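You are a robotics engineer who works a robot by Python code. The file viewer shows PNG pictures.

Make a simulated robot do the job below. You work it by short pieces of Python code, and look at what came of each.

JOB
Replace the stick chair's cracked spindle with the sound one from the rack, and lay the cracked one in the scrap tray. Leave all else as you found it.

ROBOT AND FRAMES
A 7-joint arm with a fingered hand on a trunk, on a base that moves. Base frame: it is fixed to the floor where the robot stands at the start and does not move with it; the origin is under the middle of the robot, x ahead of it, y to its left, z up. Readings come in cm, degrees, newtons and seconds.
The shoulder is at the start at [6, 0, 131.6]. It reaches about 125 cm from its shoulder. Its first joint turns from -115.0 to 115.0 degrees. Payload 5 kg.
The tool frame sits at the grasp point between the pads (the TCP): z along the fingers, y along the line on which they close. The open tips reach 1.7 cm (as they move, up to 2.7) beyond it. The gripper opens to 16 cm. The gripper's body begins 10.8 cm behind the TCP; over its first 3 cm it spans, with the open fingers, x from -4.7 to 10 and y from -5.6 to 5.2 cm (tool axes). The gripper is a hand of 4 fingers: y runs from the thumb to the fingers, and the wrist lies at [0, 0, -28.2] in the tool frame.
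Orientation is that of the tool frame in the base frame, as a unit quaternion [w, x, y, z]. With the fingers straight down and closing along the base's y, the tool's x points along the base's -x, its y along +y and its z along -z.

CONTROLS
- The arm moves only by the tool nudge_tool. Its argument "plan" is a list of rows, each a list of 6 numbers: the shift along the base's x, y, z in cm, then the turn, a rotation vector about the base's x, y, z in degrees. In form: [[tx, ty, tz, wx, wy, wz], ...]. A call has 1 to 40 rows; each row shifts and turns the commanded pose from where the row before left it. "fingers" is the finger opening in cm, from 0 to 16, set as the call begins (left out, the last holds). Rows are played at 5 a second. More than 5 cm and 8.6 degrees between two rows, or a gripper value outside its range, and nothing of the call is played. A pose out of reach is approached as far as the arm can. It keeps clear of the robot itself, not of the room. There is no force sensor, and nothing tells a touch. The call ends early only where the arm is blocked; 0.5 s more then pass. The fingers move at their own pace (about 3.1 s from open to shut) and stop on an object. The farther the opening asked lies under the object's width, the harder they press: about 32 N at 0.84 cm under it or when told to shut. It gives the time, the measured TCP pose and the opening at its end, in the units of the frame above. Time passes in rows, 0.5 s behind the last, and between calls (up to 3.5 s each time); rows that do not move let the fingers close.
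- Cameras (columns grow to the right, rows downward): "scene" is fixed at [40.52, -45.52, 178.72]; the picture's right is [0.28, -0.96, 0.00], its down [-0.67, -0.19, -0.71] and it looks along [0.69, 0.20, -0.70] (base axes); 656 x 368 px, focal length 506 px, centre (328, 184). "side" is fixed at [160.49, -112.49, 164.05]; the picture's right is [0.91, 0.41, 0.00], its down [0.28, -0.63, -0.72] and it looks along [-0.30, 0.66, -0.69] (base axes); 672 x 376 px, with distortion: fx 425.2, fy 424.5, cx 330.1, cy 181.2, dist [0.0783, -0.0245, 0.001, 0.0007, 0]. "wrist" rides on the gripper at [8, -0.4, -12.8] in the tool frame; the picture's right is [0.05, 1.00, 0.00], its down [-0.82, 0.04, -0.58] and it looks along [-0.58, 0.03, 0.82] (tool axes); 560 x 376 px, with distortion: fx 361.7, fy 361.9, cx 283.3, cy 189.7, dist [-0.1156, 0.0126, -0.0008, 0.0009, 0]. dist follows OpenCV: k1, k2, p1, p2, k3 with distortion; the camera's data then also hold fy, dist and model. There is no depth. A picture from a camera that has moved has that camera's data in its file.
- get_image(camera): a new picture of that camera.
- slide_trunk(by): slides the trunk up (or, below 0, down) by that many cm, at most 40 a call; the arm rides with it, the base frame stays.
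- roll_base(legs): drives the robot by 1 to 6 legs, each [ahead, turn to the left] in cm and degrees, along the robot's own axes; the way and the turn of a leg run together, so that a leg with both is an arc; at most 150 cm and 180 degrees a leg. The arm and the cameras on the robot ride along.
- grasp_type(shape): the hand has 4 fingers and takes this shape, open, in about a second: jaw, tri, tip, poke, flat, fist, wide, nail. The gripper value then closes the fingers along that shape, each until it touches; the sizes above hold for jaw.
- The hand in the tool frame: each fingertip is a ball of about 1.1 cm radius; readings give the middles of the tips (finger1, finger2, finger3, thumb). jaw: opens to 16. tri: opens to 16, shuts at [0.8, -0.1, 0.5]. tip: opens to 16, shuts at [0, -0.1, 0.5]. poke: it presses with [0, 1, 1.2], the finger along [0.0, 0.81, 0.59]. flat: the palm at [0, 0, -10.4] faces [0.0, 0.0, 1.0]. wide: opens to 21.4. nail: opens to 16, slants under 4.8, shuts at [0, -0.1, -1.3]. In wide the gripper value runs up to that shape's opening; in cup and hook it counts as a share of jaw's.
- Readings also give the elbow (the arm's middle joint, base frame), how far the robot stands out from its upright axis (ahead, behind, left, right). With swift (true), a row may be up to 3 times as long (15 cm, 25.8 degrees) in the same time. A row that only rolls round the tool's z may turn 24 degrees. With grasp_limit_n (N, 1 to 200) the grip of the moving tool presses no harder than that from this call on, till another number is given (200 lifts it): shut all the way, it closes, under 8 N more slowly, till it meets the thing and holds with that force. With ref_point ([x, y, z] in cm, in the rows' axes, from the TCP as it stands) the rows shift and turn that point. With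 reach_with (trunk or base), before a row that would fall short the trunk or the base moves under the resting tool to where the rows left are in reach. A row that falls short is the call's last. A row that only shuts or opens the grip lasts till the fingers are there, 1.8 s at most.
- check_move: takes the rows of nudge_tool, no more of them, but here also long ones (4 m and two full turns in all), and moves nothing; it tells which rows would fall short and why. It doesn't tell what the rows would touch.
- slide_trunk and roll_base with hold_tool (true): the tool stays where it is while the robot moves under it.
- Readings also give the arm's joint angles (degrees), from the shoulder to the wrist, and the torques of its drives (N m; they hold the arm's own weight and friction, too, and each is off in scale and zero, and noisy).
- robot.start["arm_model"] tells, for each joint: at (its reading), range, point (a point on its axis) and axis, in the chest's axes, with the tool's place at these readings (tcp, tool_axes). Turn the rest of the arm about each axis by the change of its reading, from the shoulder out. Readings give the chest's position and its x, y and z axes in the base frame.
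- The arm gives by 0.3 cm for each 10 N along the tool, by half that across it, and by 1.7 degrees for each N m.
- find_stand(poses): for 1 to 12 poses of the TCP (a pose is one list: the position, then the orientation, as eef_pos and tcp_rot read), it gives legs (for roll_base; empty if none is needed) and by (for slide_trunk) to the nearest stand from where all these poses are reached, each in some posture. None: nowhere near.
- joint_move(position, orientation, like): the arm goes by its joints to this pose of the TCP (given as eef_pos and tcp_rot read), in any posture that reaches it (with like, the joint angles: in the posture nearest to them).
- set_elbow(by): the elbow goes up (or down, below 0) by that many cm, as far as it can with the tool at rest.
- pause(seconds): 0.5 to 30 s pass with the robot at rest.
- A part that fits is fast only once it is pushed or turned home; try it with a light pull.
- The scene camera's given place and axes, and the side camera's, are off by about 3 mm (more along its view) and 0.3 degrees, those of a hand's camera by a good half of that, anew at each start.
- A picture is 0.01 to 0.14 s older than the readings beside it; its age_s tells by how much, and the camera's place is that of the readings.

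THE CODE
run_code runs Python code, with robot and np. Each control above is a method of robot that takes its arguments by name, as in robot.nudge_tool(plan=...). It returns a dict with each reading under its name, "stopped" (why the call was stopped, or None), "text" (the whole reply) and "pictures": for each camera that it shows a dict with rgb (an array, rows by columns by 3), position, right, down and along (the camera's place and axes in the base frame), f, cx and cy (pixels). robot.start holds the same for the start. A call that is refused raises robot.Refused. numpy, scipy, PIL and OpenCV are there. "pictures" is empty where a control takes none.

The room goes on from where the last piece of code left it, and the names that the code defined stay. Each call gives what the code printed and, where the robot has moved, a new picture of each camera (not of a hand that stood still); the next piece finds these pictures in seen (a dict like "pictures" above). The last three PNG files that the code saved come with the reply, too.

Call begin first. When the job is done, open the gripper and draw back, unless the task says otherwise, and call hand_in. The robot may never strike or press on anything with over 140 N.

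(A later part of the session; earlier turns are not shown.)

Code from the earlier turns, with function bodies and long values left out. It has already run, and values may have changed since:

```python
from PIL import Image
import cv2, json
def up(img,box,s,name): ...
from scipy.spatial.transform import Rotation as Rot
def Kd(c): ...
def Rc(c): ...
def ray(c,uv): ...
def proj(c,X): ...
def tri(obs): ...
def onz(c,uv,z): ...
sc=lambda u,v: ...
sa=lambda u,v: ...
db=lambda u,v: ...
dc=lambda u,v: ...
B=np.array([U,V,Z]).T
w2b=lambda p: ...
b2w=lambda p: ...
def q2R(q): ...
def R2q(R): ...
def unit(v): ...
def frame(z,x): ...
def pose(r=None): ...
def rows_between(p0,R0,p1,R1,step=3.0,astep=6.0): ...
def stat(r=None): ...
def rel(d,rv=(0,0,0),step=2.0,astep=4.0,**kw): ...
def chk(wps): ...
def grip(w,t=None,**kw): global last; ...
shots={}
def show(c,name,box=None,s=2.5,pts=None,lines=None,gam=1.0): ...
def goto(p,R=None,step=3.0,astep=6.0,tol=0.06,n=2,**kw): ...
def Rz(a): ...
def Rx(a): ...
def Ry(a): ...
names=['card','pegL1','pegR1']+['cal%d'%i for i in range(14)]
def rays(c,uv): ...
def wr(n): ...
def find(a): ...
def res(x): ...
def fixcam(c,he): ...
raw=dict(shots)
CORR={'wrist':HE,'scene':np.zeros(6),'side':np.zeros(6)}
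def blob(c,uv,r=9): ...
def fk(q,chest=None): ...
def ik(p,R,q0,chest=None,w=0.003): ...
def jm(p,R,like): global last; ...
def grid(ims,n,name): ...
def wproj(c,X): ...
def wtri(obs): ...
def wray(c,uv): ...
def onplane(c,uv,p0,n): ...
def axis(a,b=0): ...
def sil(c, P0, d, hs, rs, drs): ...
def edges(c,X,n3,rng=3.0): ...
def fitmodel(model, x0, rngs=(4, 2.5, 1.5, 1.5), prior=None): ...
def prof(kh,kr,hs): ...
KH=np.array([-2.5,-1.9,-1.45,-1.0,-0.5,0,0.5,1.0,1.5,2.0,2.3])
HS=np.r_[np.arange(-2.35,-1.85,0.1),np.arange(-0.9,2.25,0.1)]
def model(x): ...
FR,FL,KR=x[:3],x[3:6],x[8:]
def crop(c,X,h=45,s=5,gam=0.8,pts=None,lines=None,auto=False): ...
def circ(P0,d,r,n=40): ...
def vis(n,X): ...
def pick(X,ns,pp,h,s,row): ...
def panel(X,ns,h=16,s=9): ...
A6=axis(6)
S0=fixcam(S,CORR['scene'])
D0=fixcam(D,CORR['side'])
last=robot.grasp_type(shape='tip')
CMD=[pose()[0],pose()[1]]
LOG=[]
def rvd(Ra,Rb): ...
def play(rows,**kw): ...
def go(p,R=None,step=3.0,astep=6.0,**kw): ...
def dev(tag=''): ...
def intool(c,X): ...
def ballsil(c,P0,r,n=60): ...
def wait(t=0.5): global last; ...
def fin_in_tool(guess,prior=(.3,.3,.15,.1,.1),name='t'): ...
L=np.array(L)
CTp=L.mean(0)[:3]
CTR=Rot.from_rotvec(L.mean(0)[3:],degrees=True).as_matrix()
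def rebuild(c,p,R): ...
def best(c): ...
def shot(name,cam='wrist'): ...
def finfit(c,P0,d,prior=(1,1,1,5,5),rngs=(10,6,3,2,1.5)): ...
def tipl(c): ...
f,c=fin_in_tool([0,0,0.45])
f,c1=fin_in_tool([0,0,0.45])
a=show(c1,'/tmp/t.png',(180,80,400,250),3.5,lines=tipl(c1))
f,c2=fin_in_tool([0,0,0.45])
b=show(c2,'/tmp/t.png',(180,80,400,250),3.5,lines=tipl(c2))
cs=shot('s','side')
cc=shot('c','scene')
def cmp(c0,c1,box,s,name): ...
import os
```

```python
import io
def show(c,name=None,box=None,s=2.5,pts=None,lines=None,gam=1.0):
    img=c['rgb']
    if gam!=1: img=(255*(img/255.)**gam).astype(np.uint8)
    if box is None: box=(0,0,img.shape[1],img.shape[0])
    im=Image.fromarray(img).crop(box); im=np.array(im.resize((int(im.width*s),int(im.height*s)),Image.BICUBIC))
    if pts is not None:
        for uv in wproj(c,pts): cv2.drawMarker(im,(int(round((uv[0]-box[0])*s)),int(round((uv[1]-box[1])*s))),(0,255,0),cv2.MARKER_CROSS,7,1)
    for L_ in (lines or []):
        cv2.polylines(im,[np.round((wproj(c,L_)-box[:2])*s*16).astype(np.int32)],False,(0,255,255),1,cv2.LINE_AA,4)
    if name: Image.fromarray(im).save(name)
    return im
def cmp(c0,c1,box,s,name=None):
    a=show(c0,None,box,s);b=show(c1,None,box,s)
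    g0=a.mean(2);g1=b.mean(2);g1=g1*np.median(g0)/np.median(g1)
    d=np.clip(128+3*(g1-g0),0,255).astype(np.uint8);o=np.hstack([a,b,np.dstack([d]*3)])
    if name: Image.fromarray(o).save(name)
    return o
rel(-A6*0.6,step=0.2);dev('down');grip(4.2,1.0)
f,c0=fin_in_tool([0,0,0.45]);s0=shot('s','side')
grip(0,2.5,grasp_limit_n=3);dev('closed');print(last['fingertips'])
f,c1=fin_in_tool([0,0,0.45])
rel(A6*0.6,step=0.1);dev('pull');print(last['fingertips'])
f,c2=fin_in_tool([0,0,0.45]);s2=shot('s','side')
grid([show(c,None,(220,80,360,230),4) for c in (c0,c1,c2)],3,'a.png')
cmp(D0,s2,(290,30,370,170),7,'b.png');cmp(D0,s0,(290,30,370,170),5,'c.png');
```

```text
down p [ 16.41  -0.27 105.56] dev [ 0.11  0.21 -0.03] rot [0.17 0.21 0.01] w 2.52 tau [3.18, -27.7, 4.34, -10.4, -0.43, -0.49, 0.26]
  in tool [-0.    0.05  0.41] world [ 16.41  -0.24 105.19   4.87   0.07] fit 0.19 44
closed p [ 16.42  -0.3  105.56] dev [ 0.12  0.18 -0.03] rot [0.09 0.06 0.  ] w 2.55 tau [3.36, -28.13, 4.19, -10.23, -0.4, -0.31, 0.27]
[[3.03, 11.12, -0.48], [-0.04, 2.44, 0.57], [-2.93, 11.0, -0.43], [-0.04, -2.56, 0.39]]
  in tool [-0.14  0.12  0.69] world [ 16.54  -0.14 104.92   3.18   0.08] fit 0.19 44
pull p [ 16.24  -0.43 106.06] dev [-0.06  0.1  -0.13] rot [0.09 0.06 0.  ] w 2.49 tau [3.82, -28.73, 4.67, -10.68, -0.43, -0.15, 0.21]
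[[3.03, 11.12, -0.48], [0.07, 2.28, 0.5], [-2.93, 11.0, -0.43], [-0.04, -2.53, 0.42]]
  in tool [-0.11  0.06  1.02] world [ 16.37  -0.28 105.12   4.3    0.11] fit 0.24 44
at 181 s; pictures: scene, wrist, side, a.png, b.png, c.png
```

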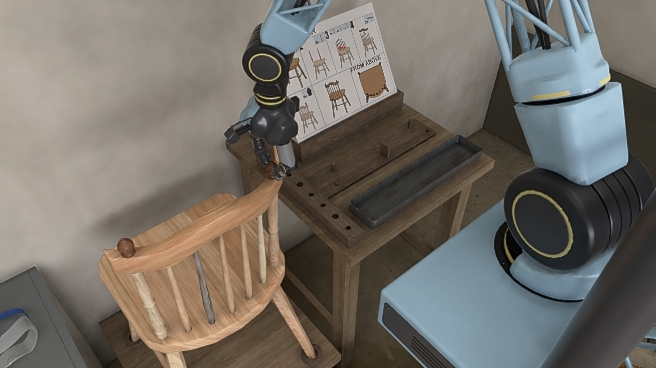

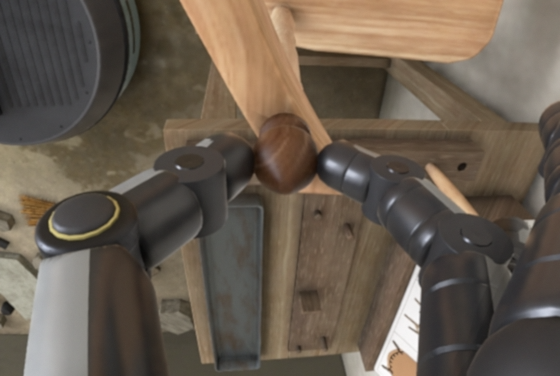

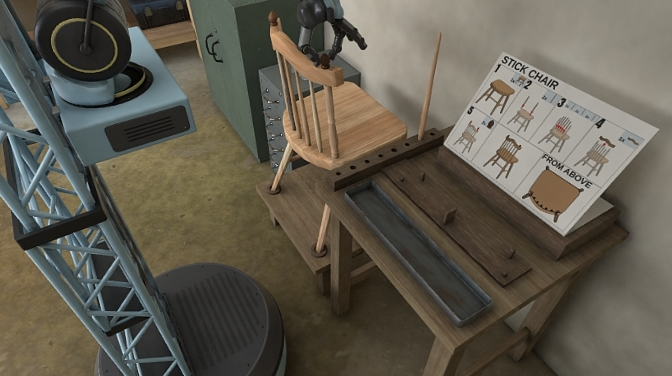

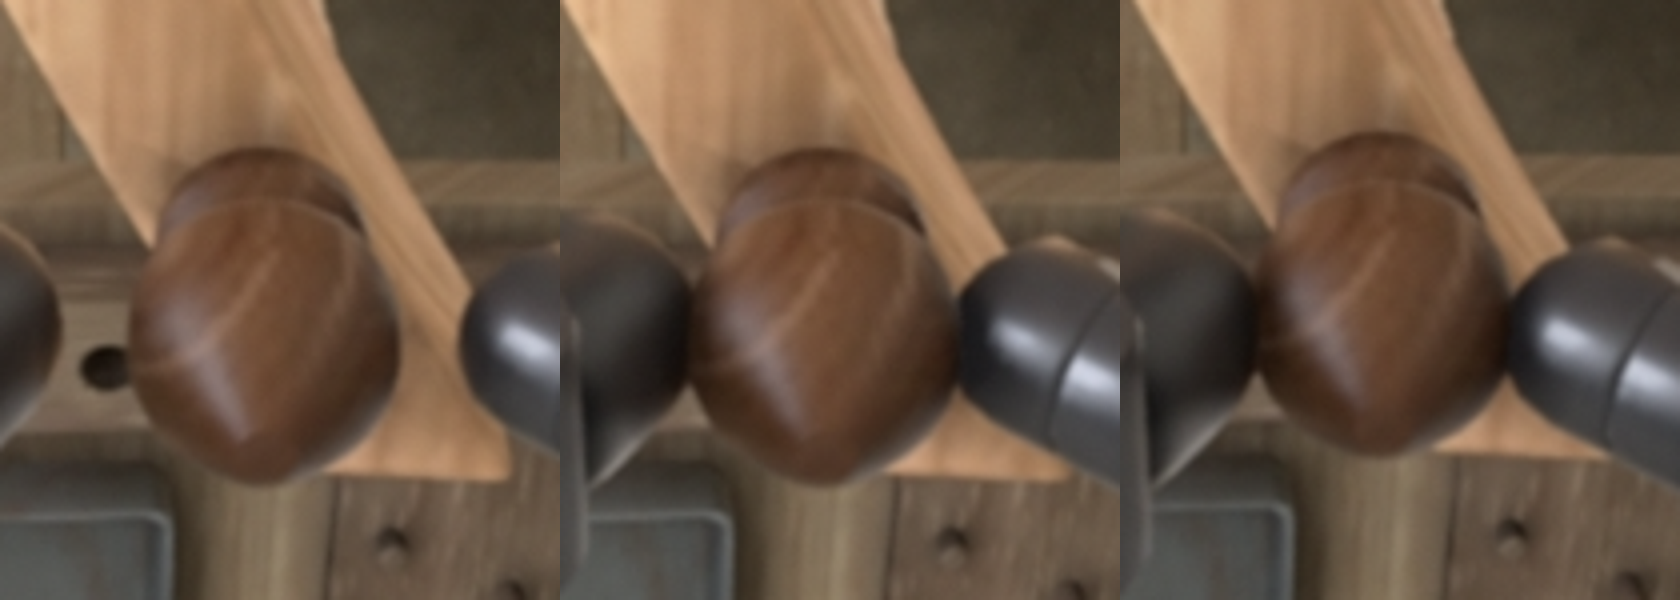

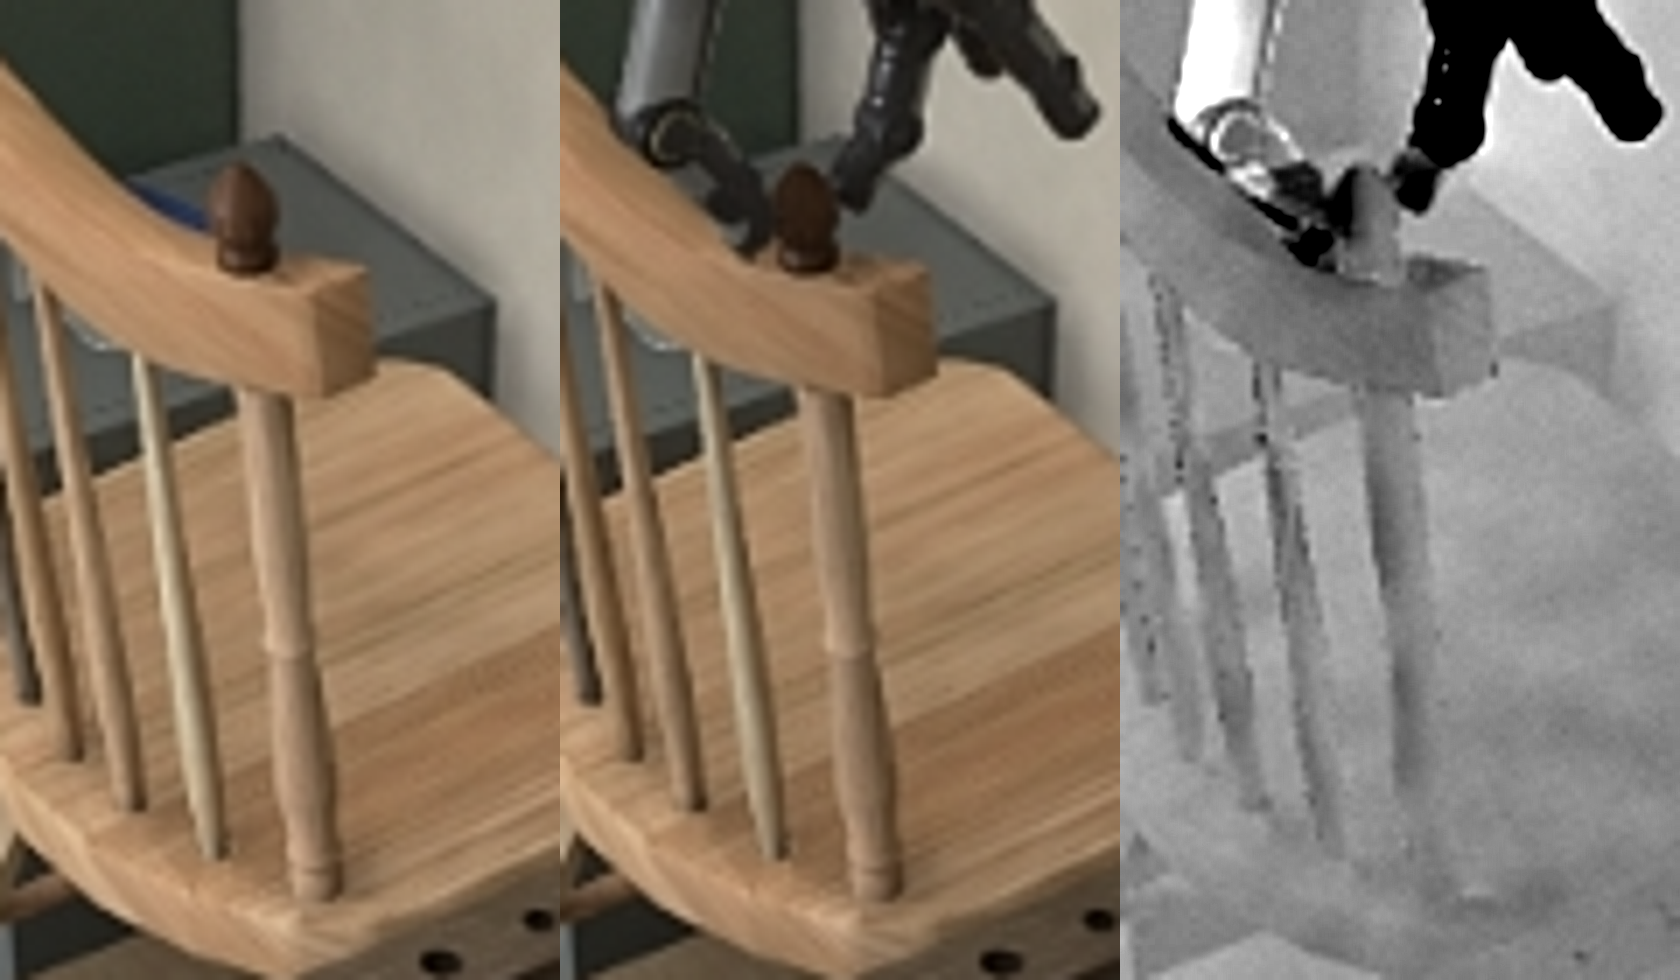

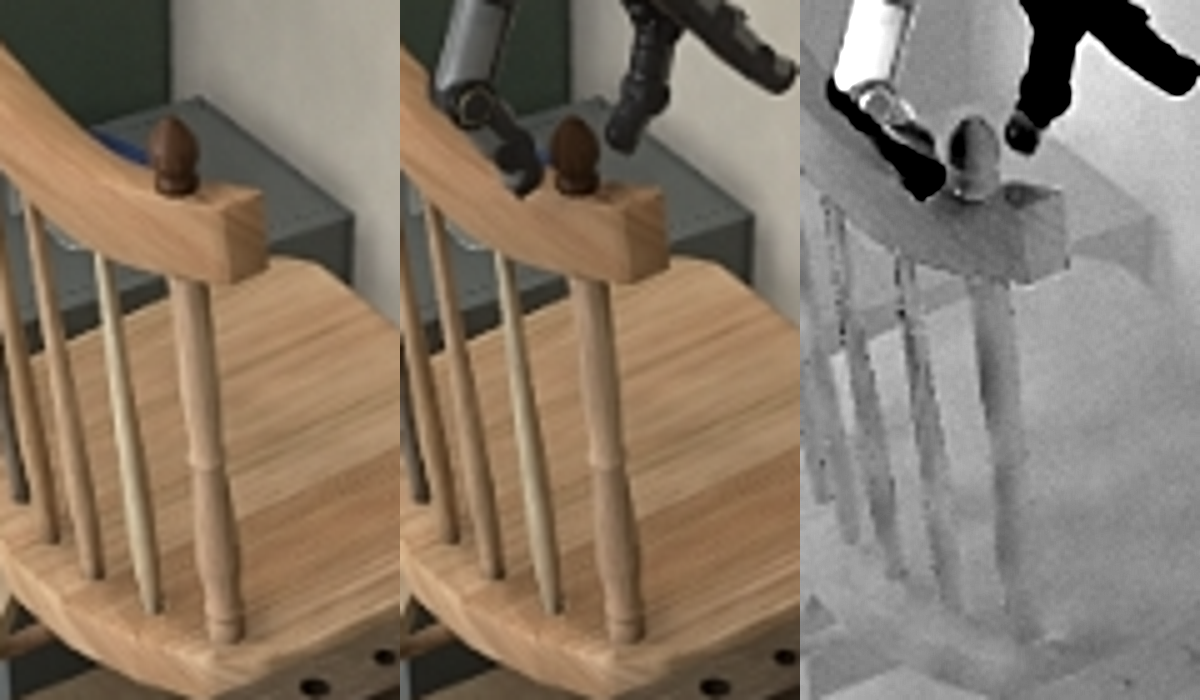

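```python
grip(4.5,1.0)
a=show(shots['cal3'],None,(185,205,295,325),8)[::-1,::-1];b=show(shots['cal9'],None,(235,225,345,345),8)[::-1,::-1]
grid([a,b],2,'a.png')
show(shots['mid1'],'b.png',(60,0,500,230),3.5);
```

```text
at 183 s; pictures: scene, wrist, side, a.png, b.png
```

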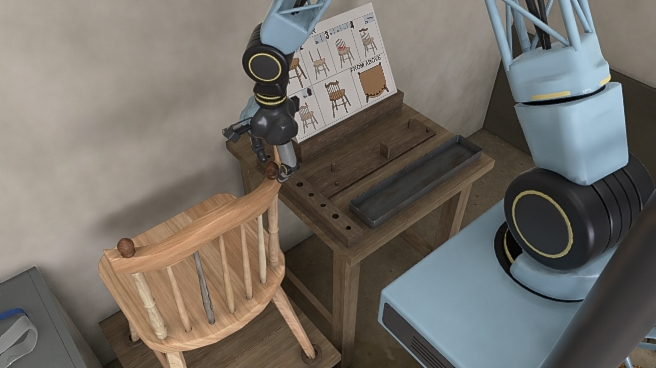

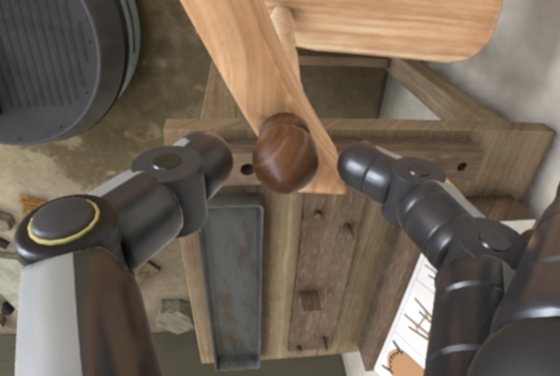

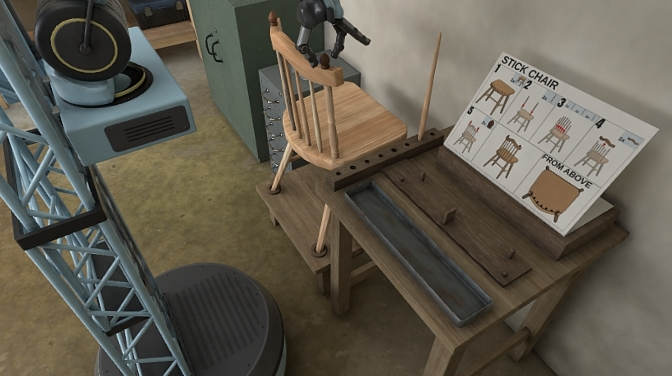

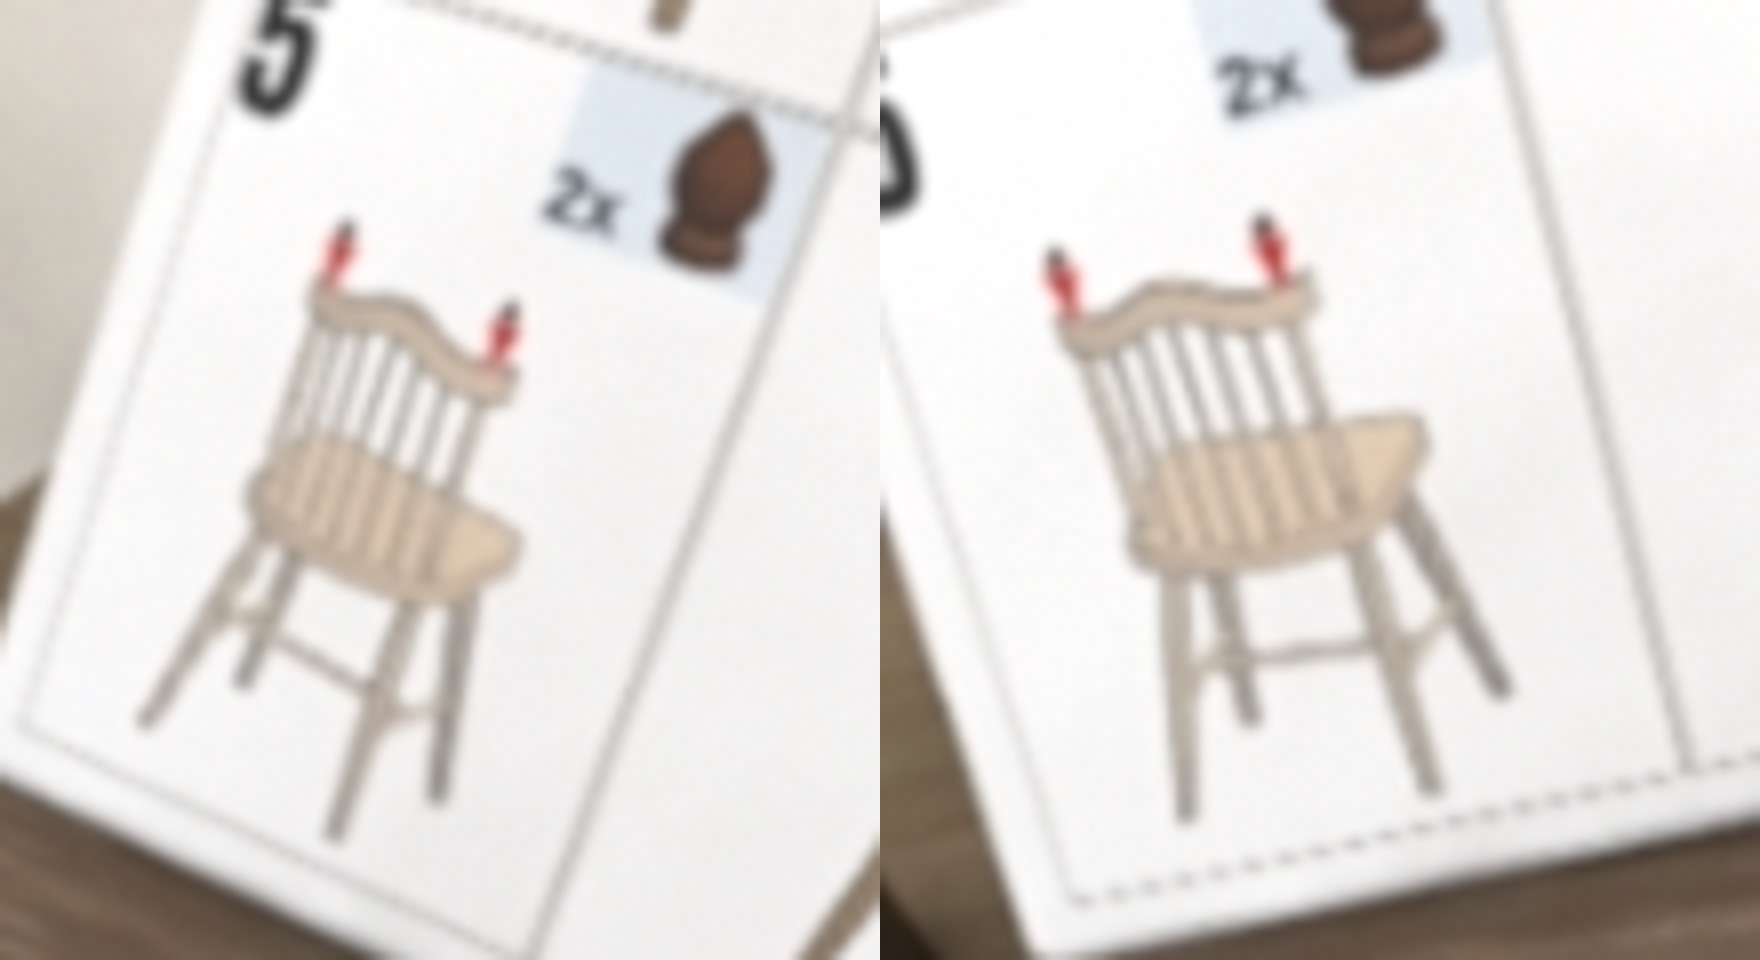

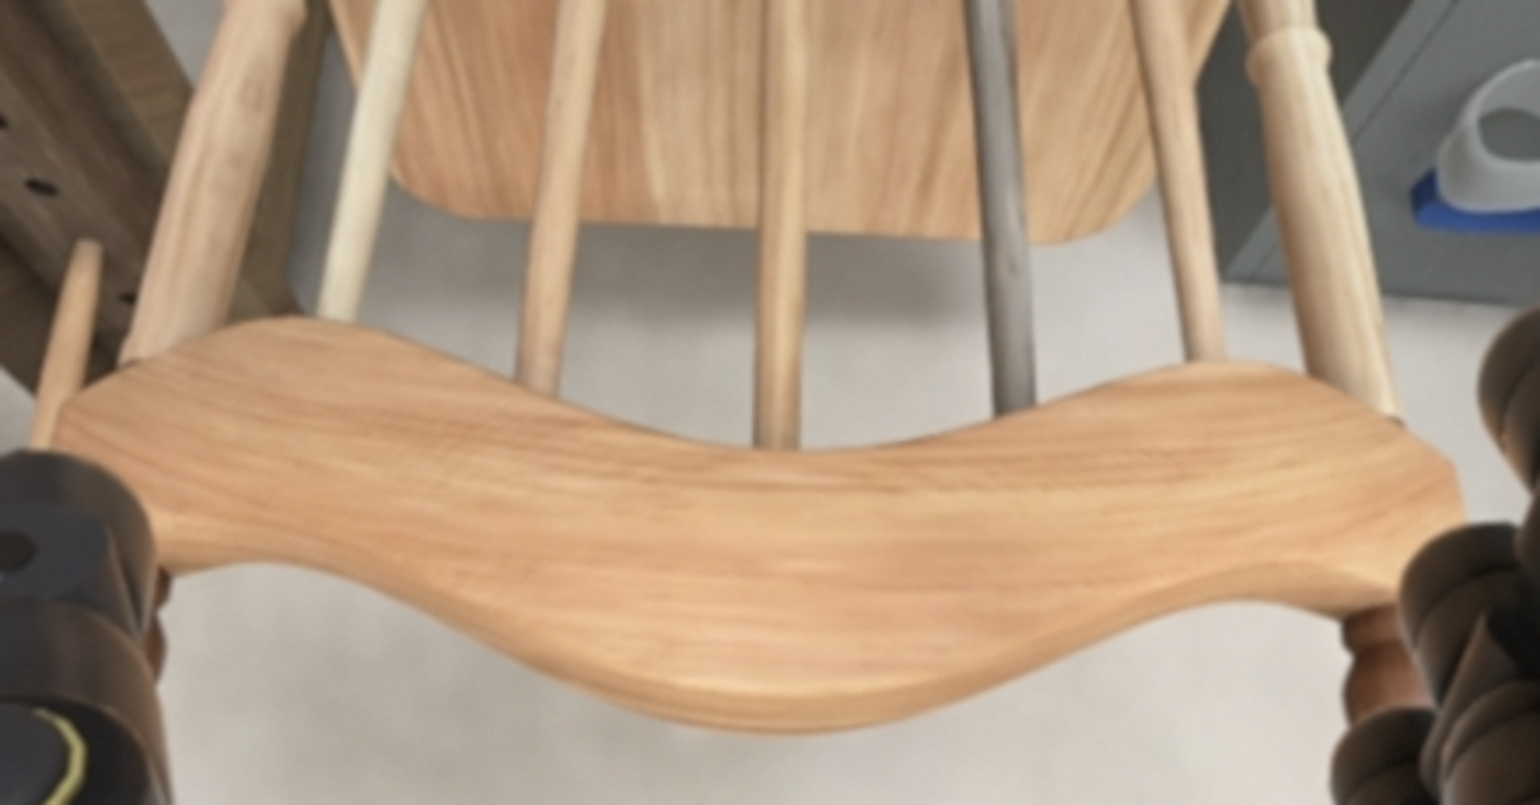

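```python
f,c=fin_in_tool([0,0,1.0])
rel(CMD[1]@np.array([f[0],f[1]+0.12,f[2]-0.35]),step=0.3);dev()
f,c0=fin_in_tool([0,-0.1,0.35]);s0=shot('s','side');k0=shot('k','scene')
grip(0,1.5,grasp_limit_n=10);dev('closed');print(last['fingertips'])
f,c1=fin_in_tool([0,-0.1,0.35])
rel([0,0,0],A6*30,astep=3);dev('twist');print(last['fingertips'])
f,c2=fin_in_tool([0,-0.1,0.35]);s2=shot('s','side');k2=shot('k','scene')
grid([show(c,None,(220,0,360,230),4) for c in (c0,c1,c2)],3,'a.png')
cmp(s0,s2,(290,30,370,170),7,'b.png');cmp(k0,k2,(240,150,300,280),7,'c.png');
```

```text
in tool [-0.07  0.04  1.03] world [ 16.33  -0.32 105.15   4.79   0.07] fit 0.22 47
 p [ 16.28  -0.2  105.47] dev [-0.09  0.11 -0.06] rot [0.17 0.21 0.01] w 4.3 tau [3.33, -28.49, 4.14, -9.77, -0.46, -0.28, 0.25]
  in tool [ 0.08 -0.04  0.28] world [ 16.25  -0.3  105.3    6.12   0.1 ] fit 0.36 48
closed p [ 16.31  -0.22 105.43] dev [-0.06  0.09 -0.1 ] rot [0.09 0.06 0.  ] w 2.5 tau [3.08, -29.0, 4.55, -10.38, -0.42, -0.37, 0.31]
[[2.97, 9.38, 0.49], [-0.06, 2.3, 0.62], [-3.1, 9.72, 0.43], [0.03, -2.48, 0.38]]
  in tool [-0.03  0.09  0.38] world [ 16.37  -0.16 105.11   6.03   0.12] fit 0.24 46
twist p [ 16.44  -0.18 105.49] dev [ 0.07  0.13 -0.04] rot [ 0.35 -0.21 -0.26] w 2.51 tau [3.79, -28.2, 5.87, -10.08, -0.45, -0.14, 0.29]
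[[2.97, 9.38, 0.49], [-0.06, 2.3, 0.62], [-2.95, 9.52, 0.48], [0.03, -2.48, 0.38]]
  in tool [-0.18  0.09  0.55] world [ 16.56  -0.03 104.98   6.17  -0.25] fit 0.22 47
at 192 s; pictures: scene, wrist, side, a.png, b.png, c.png
```

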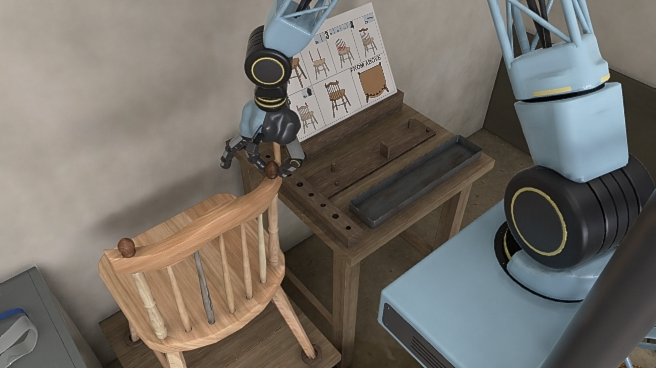

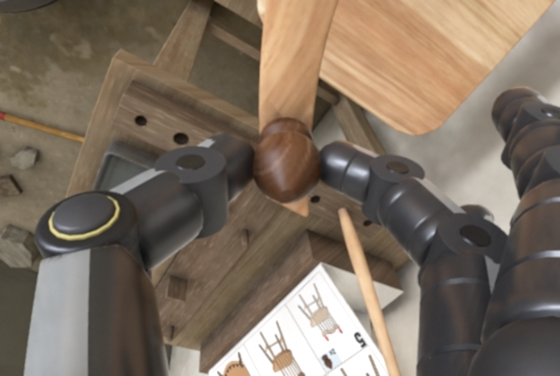

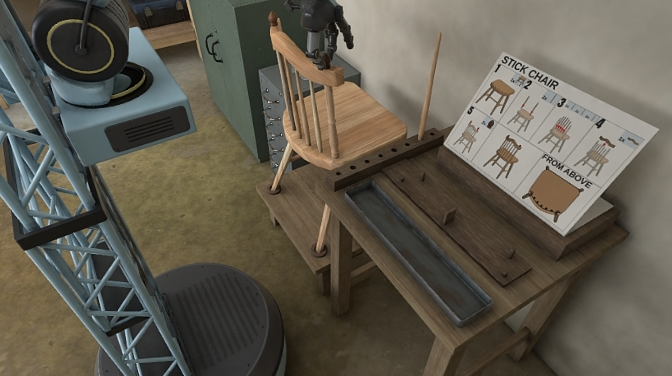

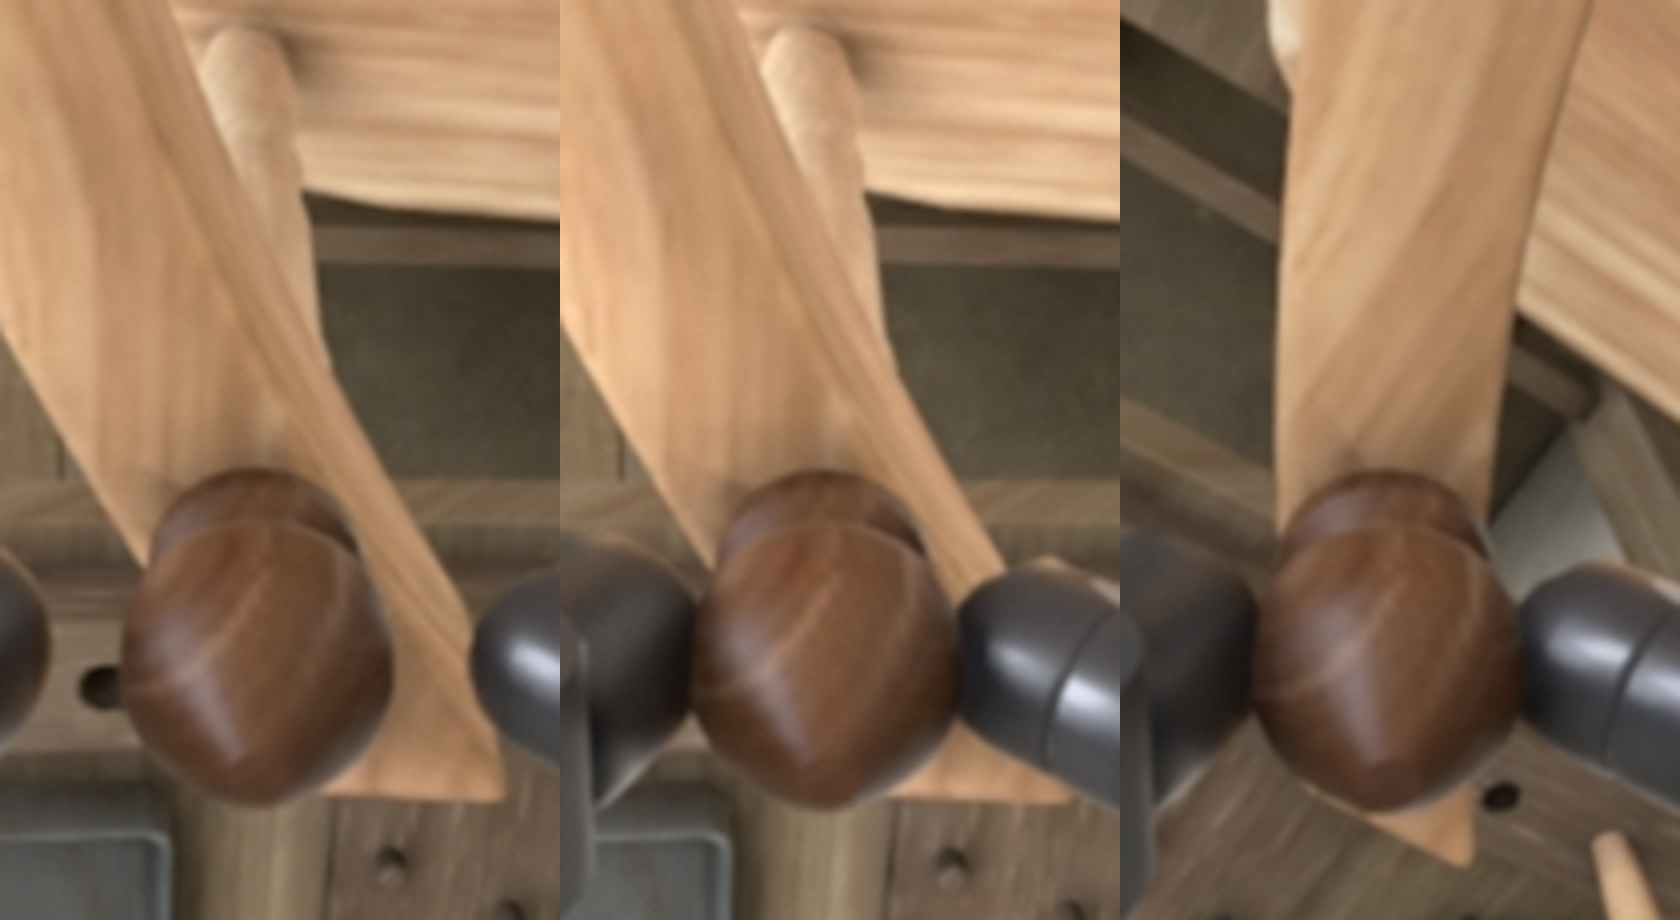

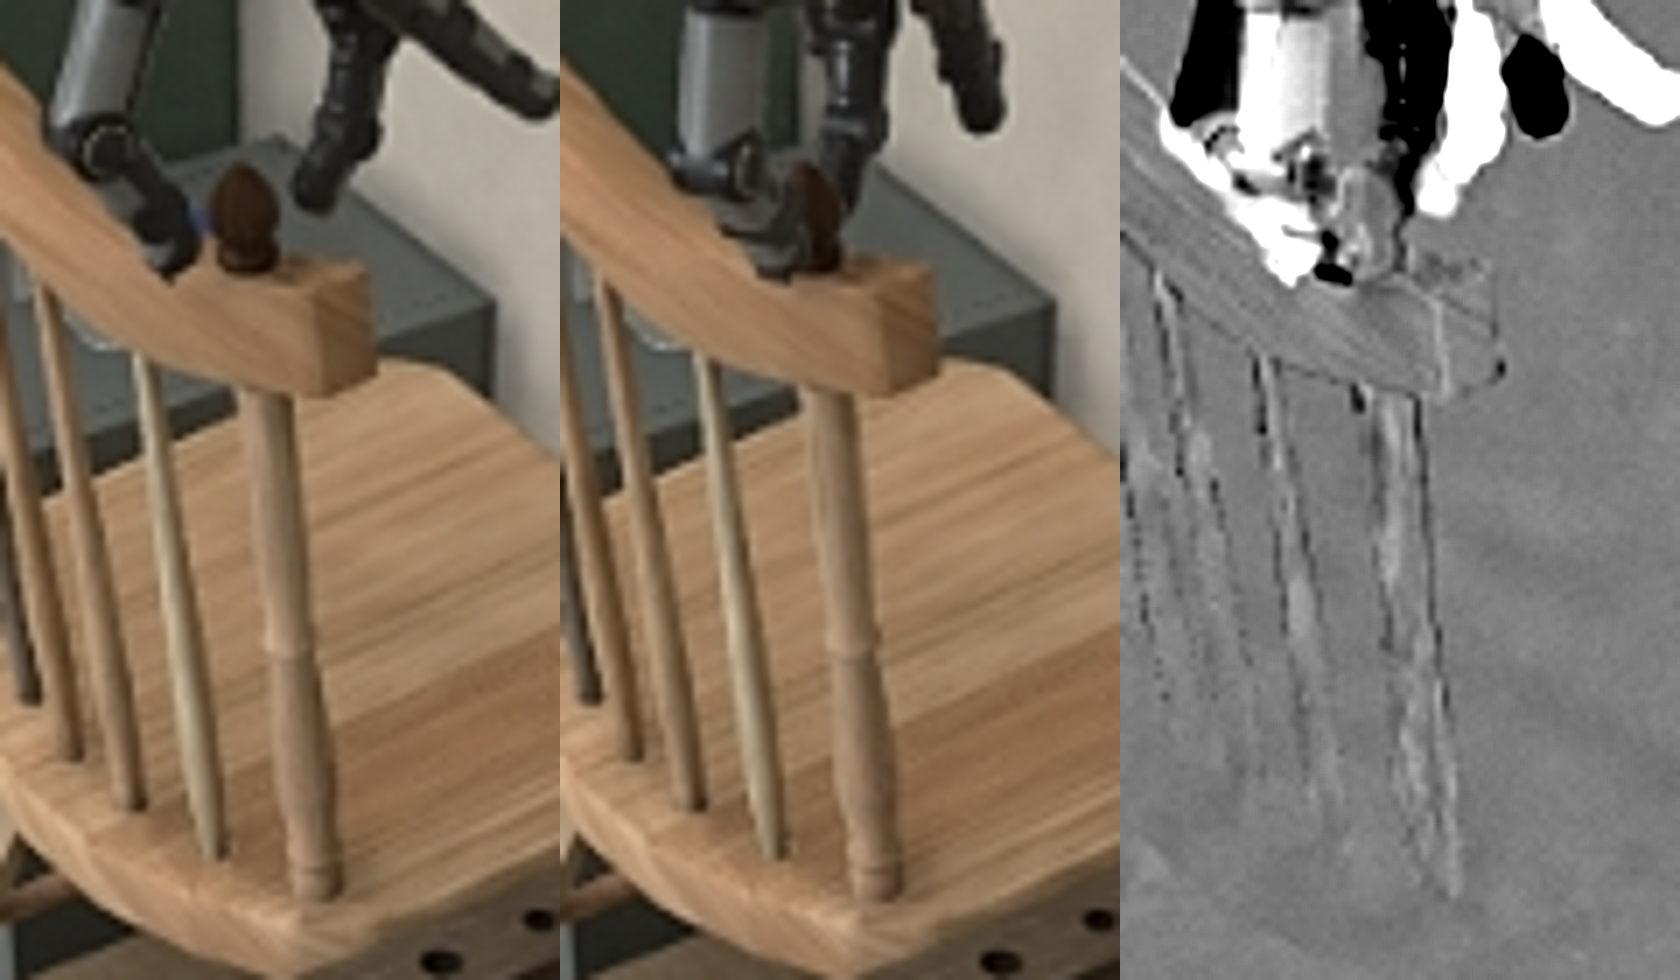

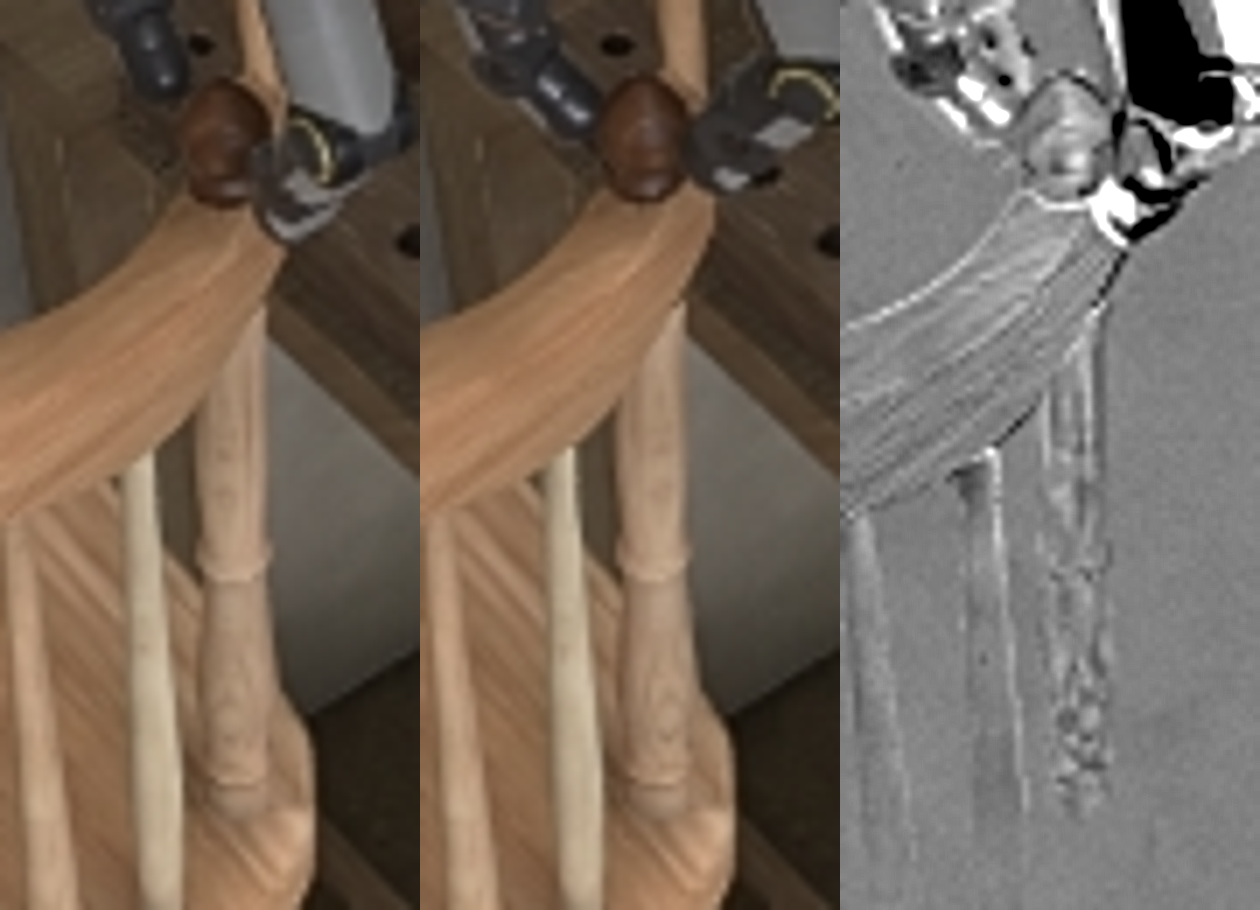

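```python
def jacv(q):
    p,R,P_,A_=fk(q);return np.array([np.r_[np.cross(a,(p-pp))/100,a] for pp,a in zip(P_,A_)])
SIG=np.array([.25,.35,.3,.3,.05,.08,.04])
def taus(n=4):
    global last
    t=[]
    for i in range(n): last=robot.pause(seconds=0.5);t.append(last['joint torques'])
    return np.mean(t,0)
def force(t,t0):
    J=jacv(last['joint angles'])[:,:3];return np.linalg.lstsq(J/SIG[:,None],(t-t0)/SIG,rcond=None)[0]
rel([0,0,0],-A6*30,astep=3);grip(4.3,1.0)
rel(CMD[1]@np.array([0,-0.1,0.15]));
f,c0=fin_in_tool([0,0.05,0.2]);s0=shot('s','side')
grip(0,1.5,grasp_limit_n=25);t0=taus();dev('closed')
ims=[show(s0,None,(290,30,370,170),4.5)];wi=[show(shot('t'),None,(240,90,340,210),3.6)]
for i in range(4):
    rel(A6*0.3,step=0.15);t=taus(3);print(0.3*(i+1),'F',force(t,t0),'dev',LOG[-1],last['width'])
    s2=shot('s','side');ims.append(show(s2,None,(290,30,370,170),4.5));wi.append(show(shot('t'),None,(240,90,340,210),3.6))
    if force(t,t0)@A6>10: break
grid(ims,5,'a.png');grid(wi,5,'c.png');cmp(s0,s2,(255,0,415,280),3.5,'b.png');
```

```text
in tool [0.1  0.1  0.12] world [ 16.3   -0.27 105.38   6.22  -0.12] fit 0.3 50
closed p [ 16.4   -0.26 105.31] dev [ 0.03  0.13 -0.06] rot [ 0.27 -0.12 -0.01] w 2.45 tau [3.62, -29.55, 4.48, -10.8, -0.47, -0.36, 0.32]
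0.3 F [0.5  0.03 0.85] dev [ 0.08  0.14  0.08  0.27 -0.12 -0.01] 2.42
0.6 F [ 2.37 -0.38  3.62] dev [ 0.01  0.15 -0.1   0.27 -0.12 -0.01] 2.42
0.8999999999999999 F [ 3.99 -0.81  5.55] dev [-0.05  0.17 -0.15  0.27 -0.12 -0.01] 2.42
1.2 F [-0.29 -0.04 -3.25] dev [ 0.01  0.16  0.07  0.27 -0.12 -0.01] 2.43
at 214 s; pictures: scene, wrist, side, a.png, c.png, b.png
```

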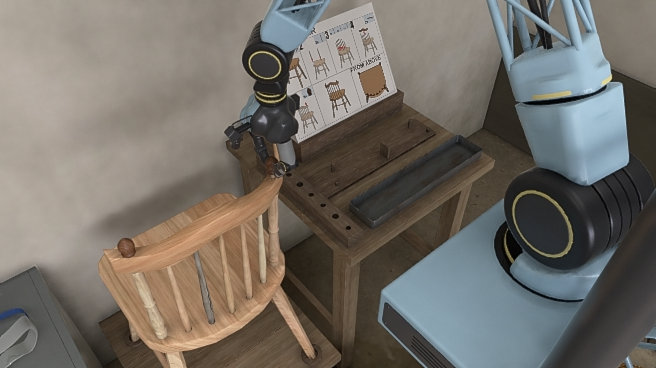

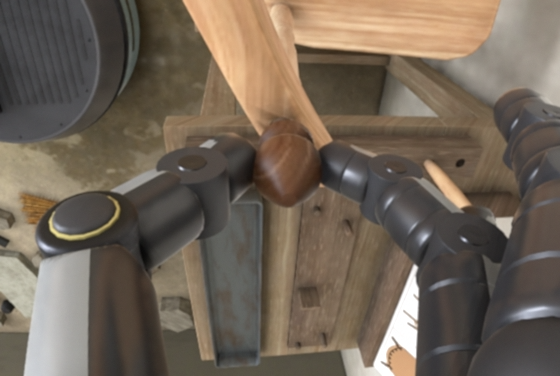

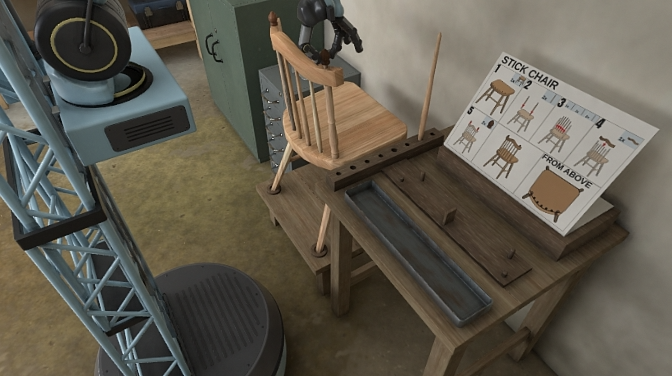

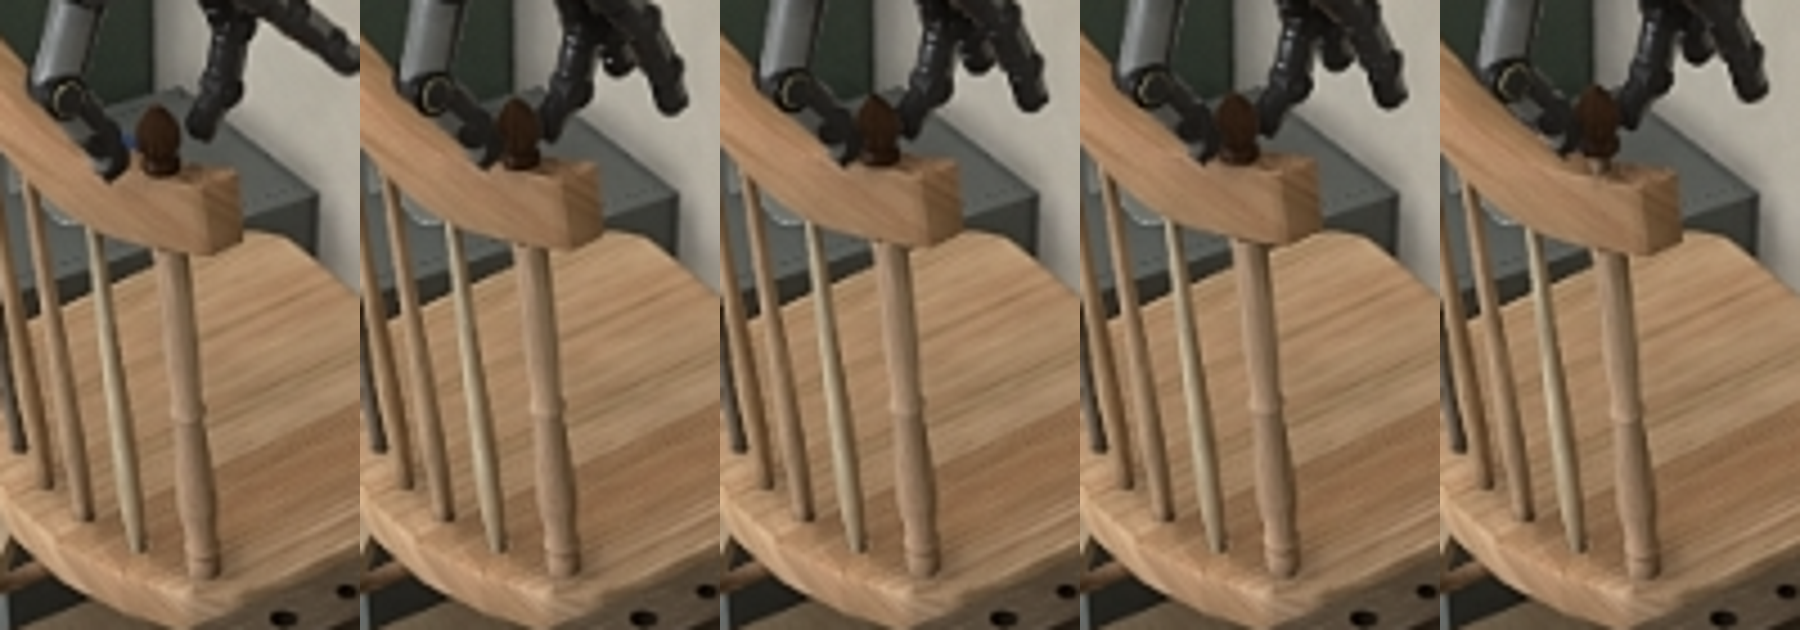

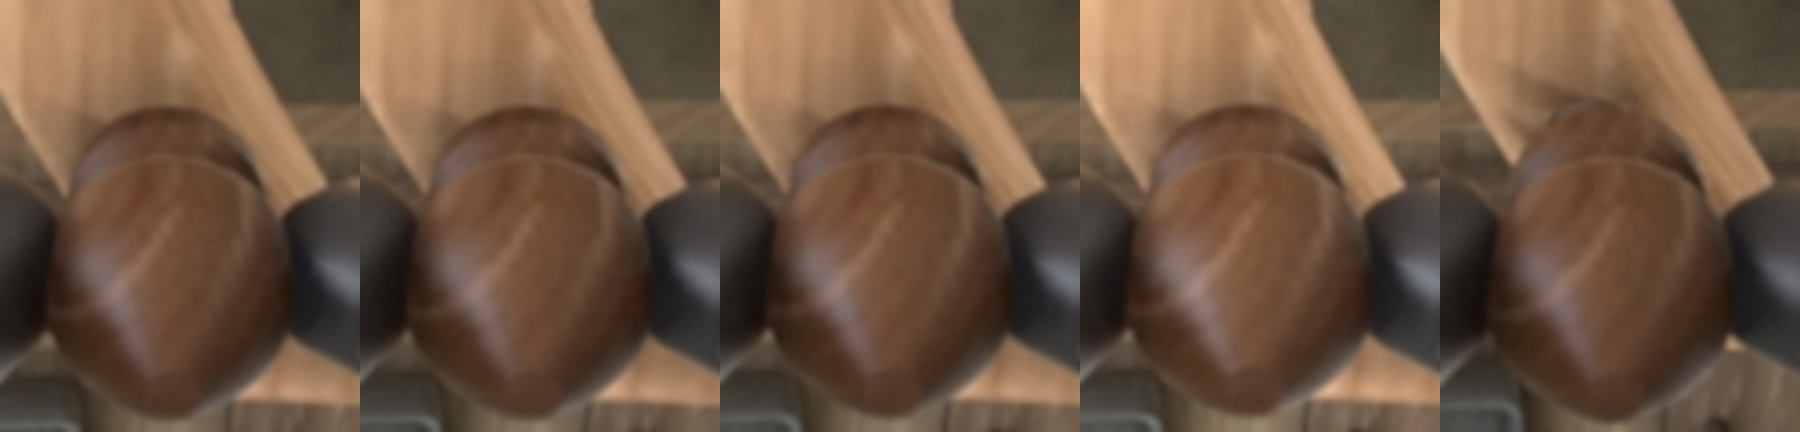

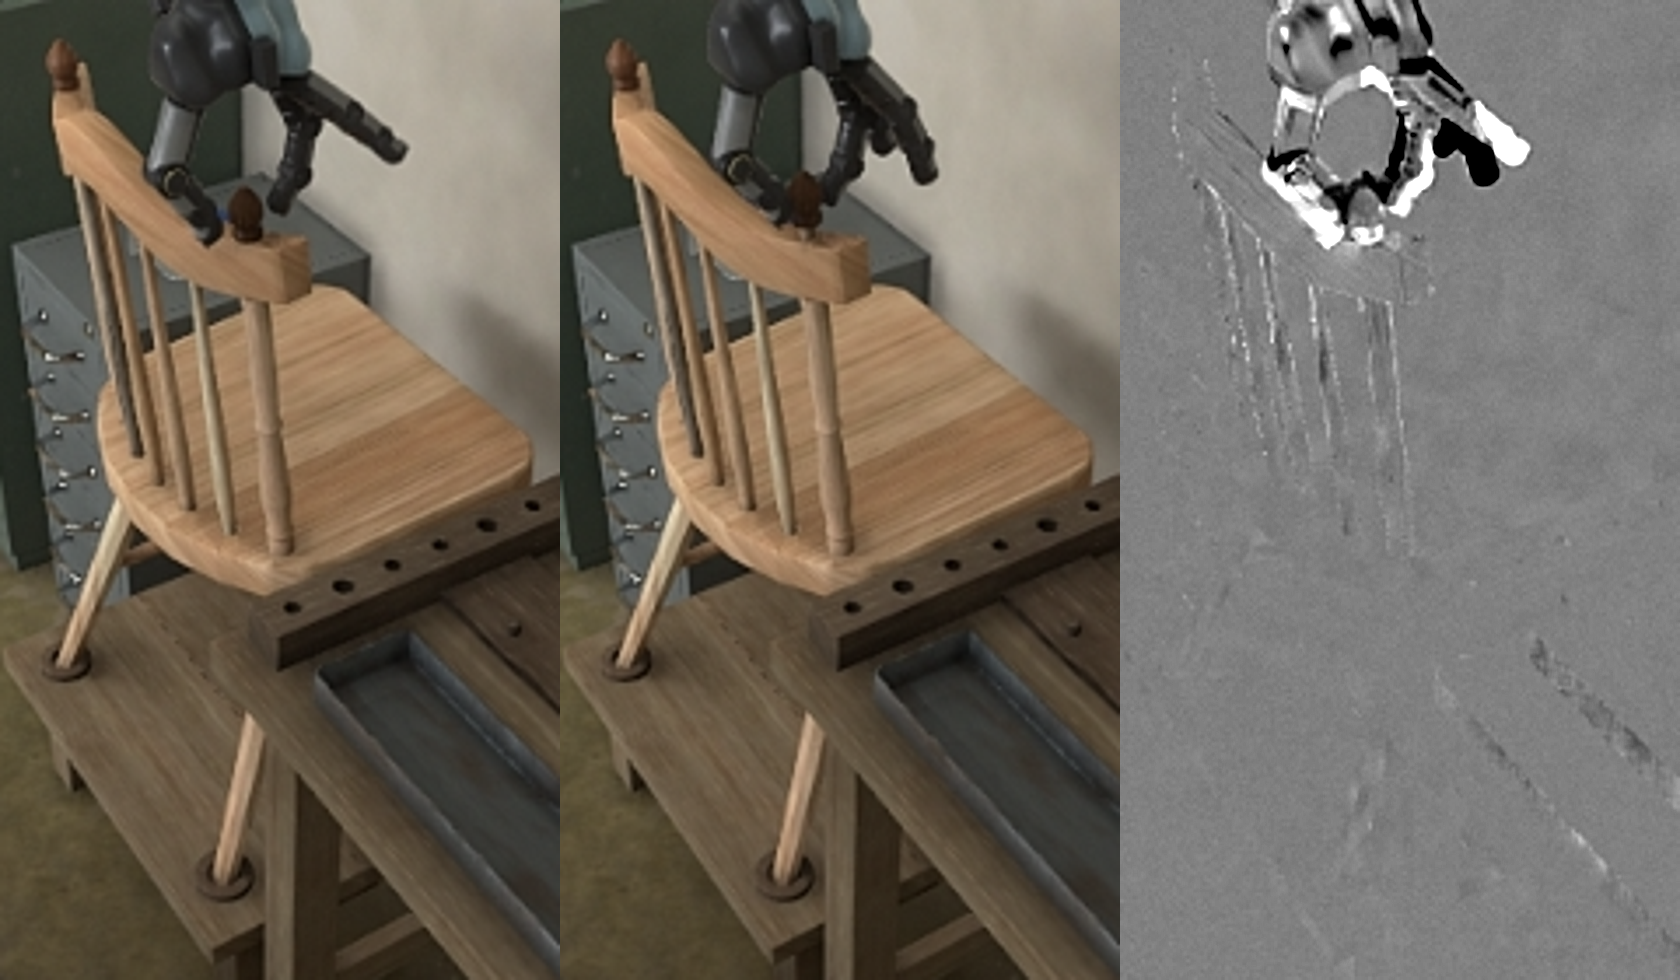

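```python
rel(A6*2.0,step=0.4);rel(A6*3.0,step=1.0);wait();dev()
c=shot('finR_up');s2=shot('s','side');k2=shot('k','scene')
show(c,'a.png',(200,40,380,230),6)
grid([crop(s2,FR+A6*2,30,10)[0],crop(k2,FR+A6*2,30,10)[0]],2,'b.png')
```

```text
p [ 16.46  -0.98 111.46] dev [ 0.09  0.06 -0.07] rot [ 0.24 -0.01 -0.  ] w 2.43 tau [3.87, -25.15, 4.47, -11.4, -0.36, -0.33, 0.23]
at 217 s; pictures: scene, wrist, side, a.png, b.png
```

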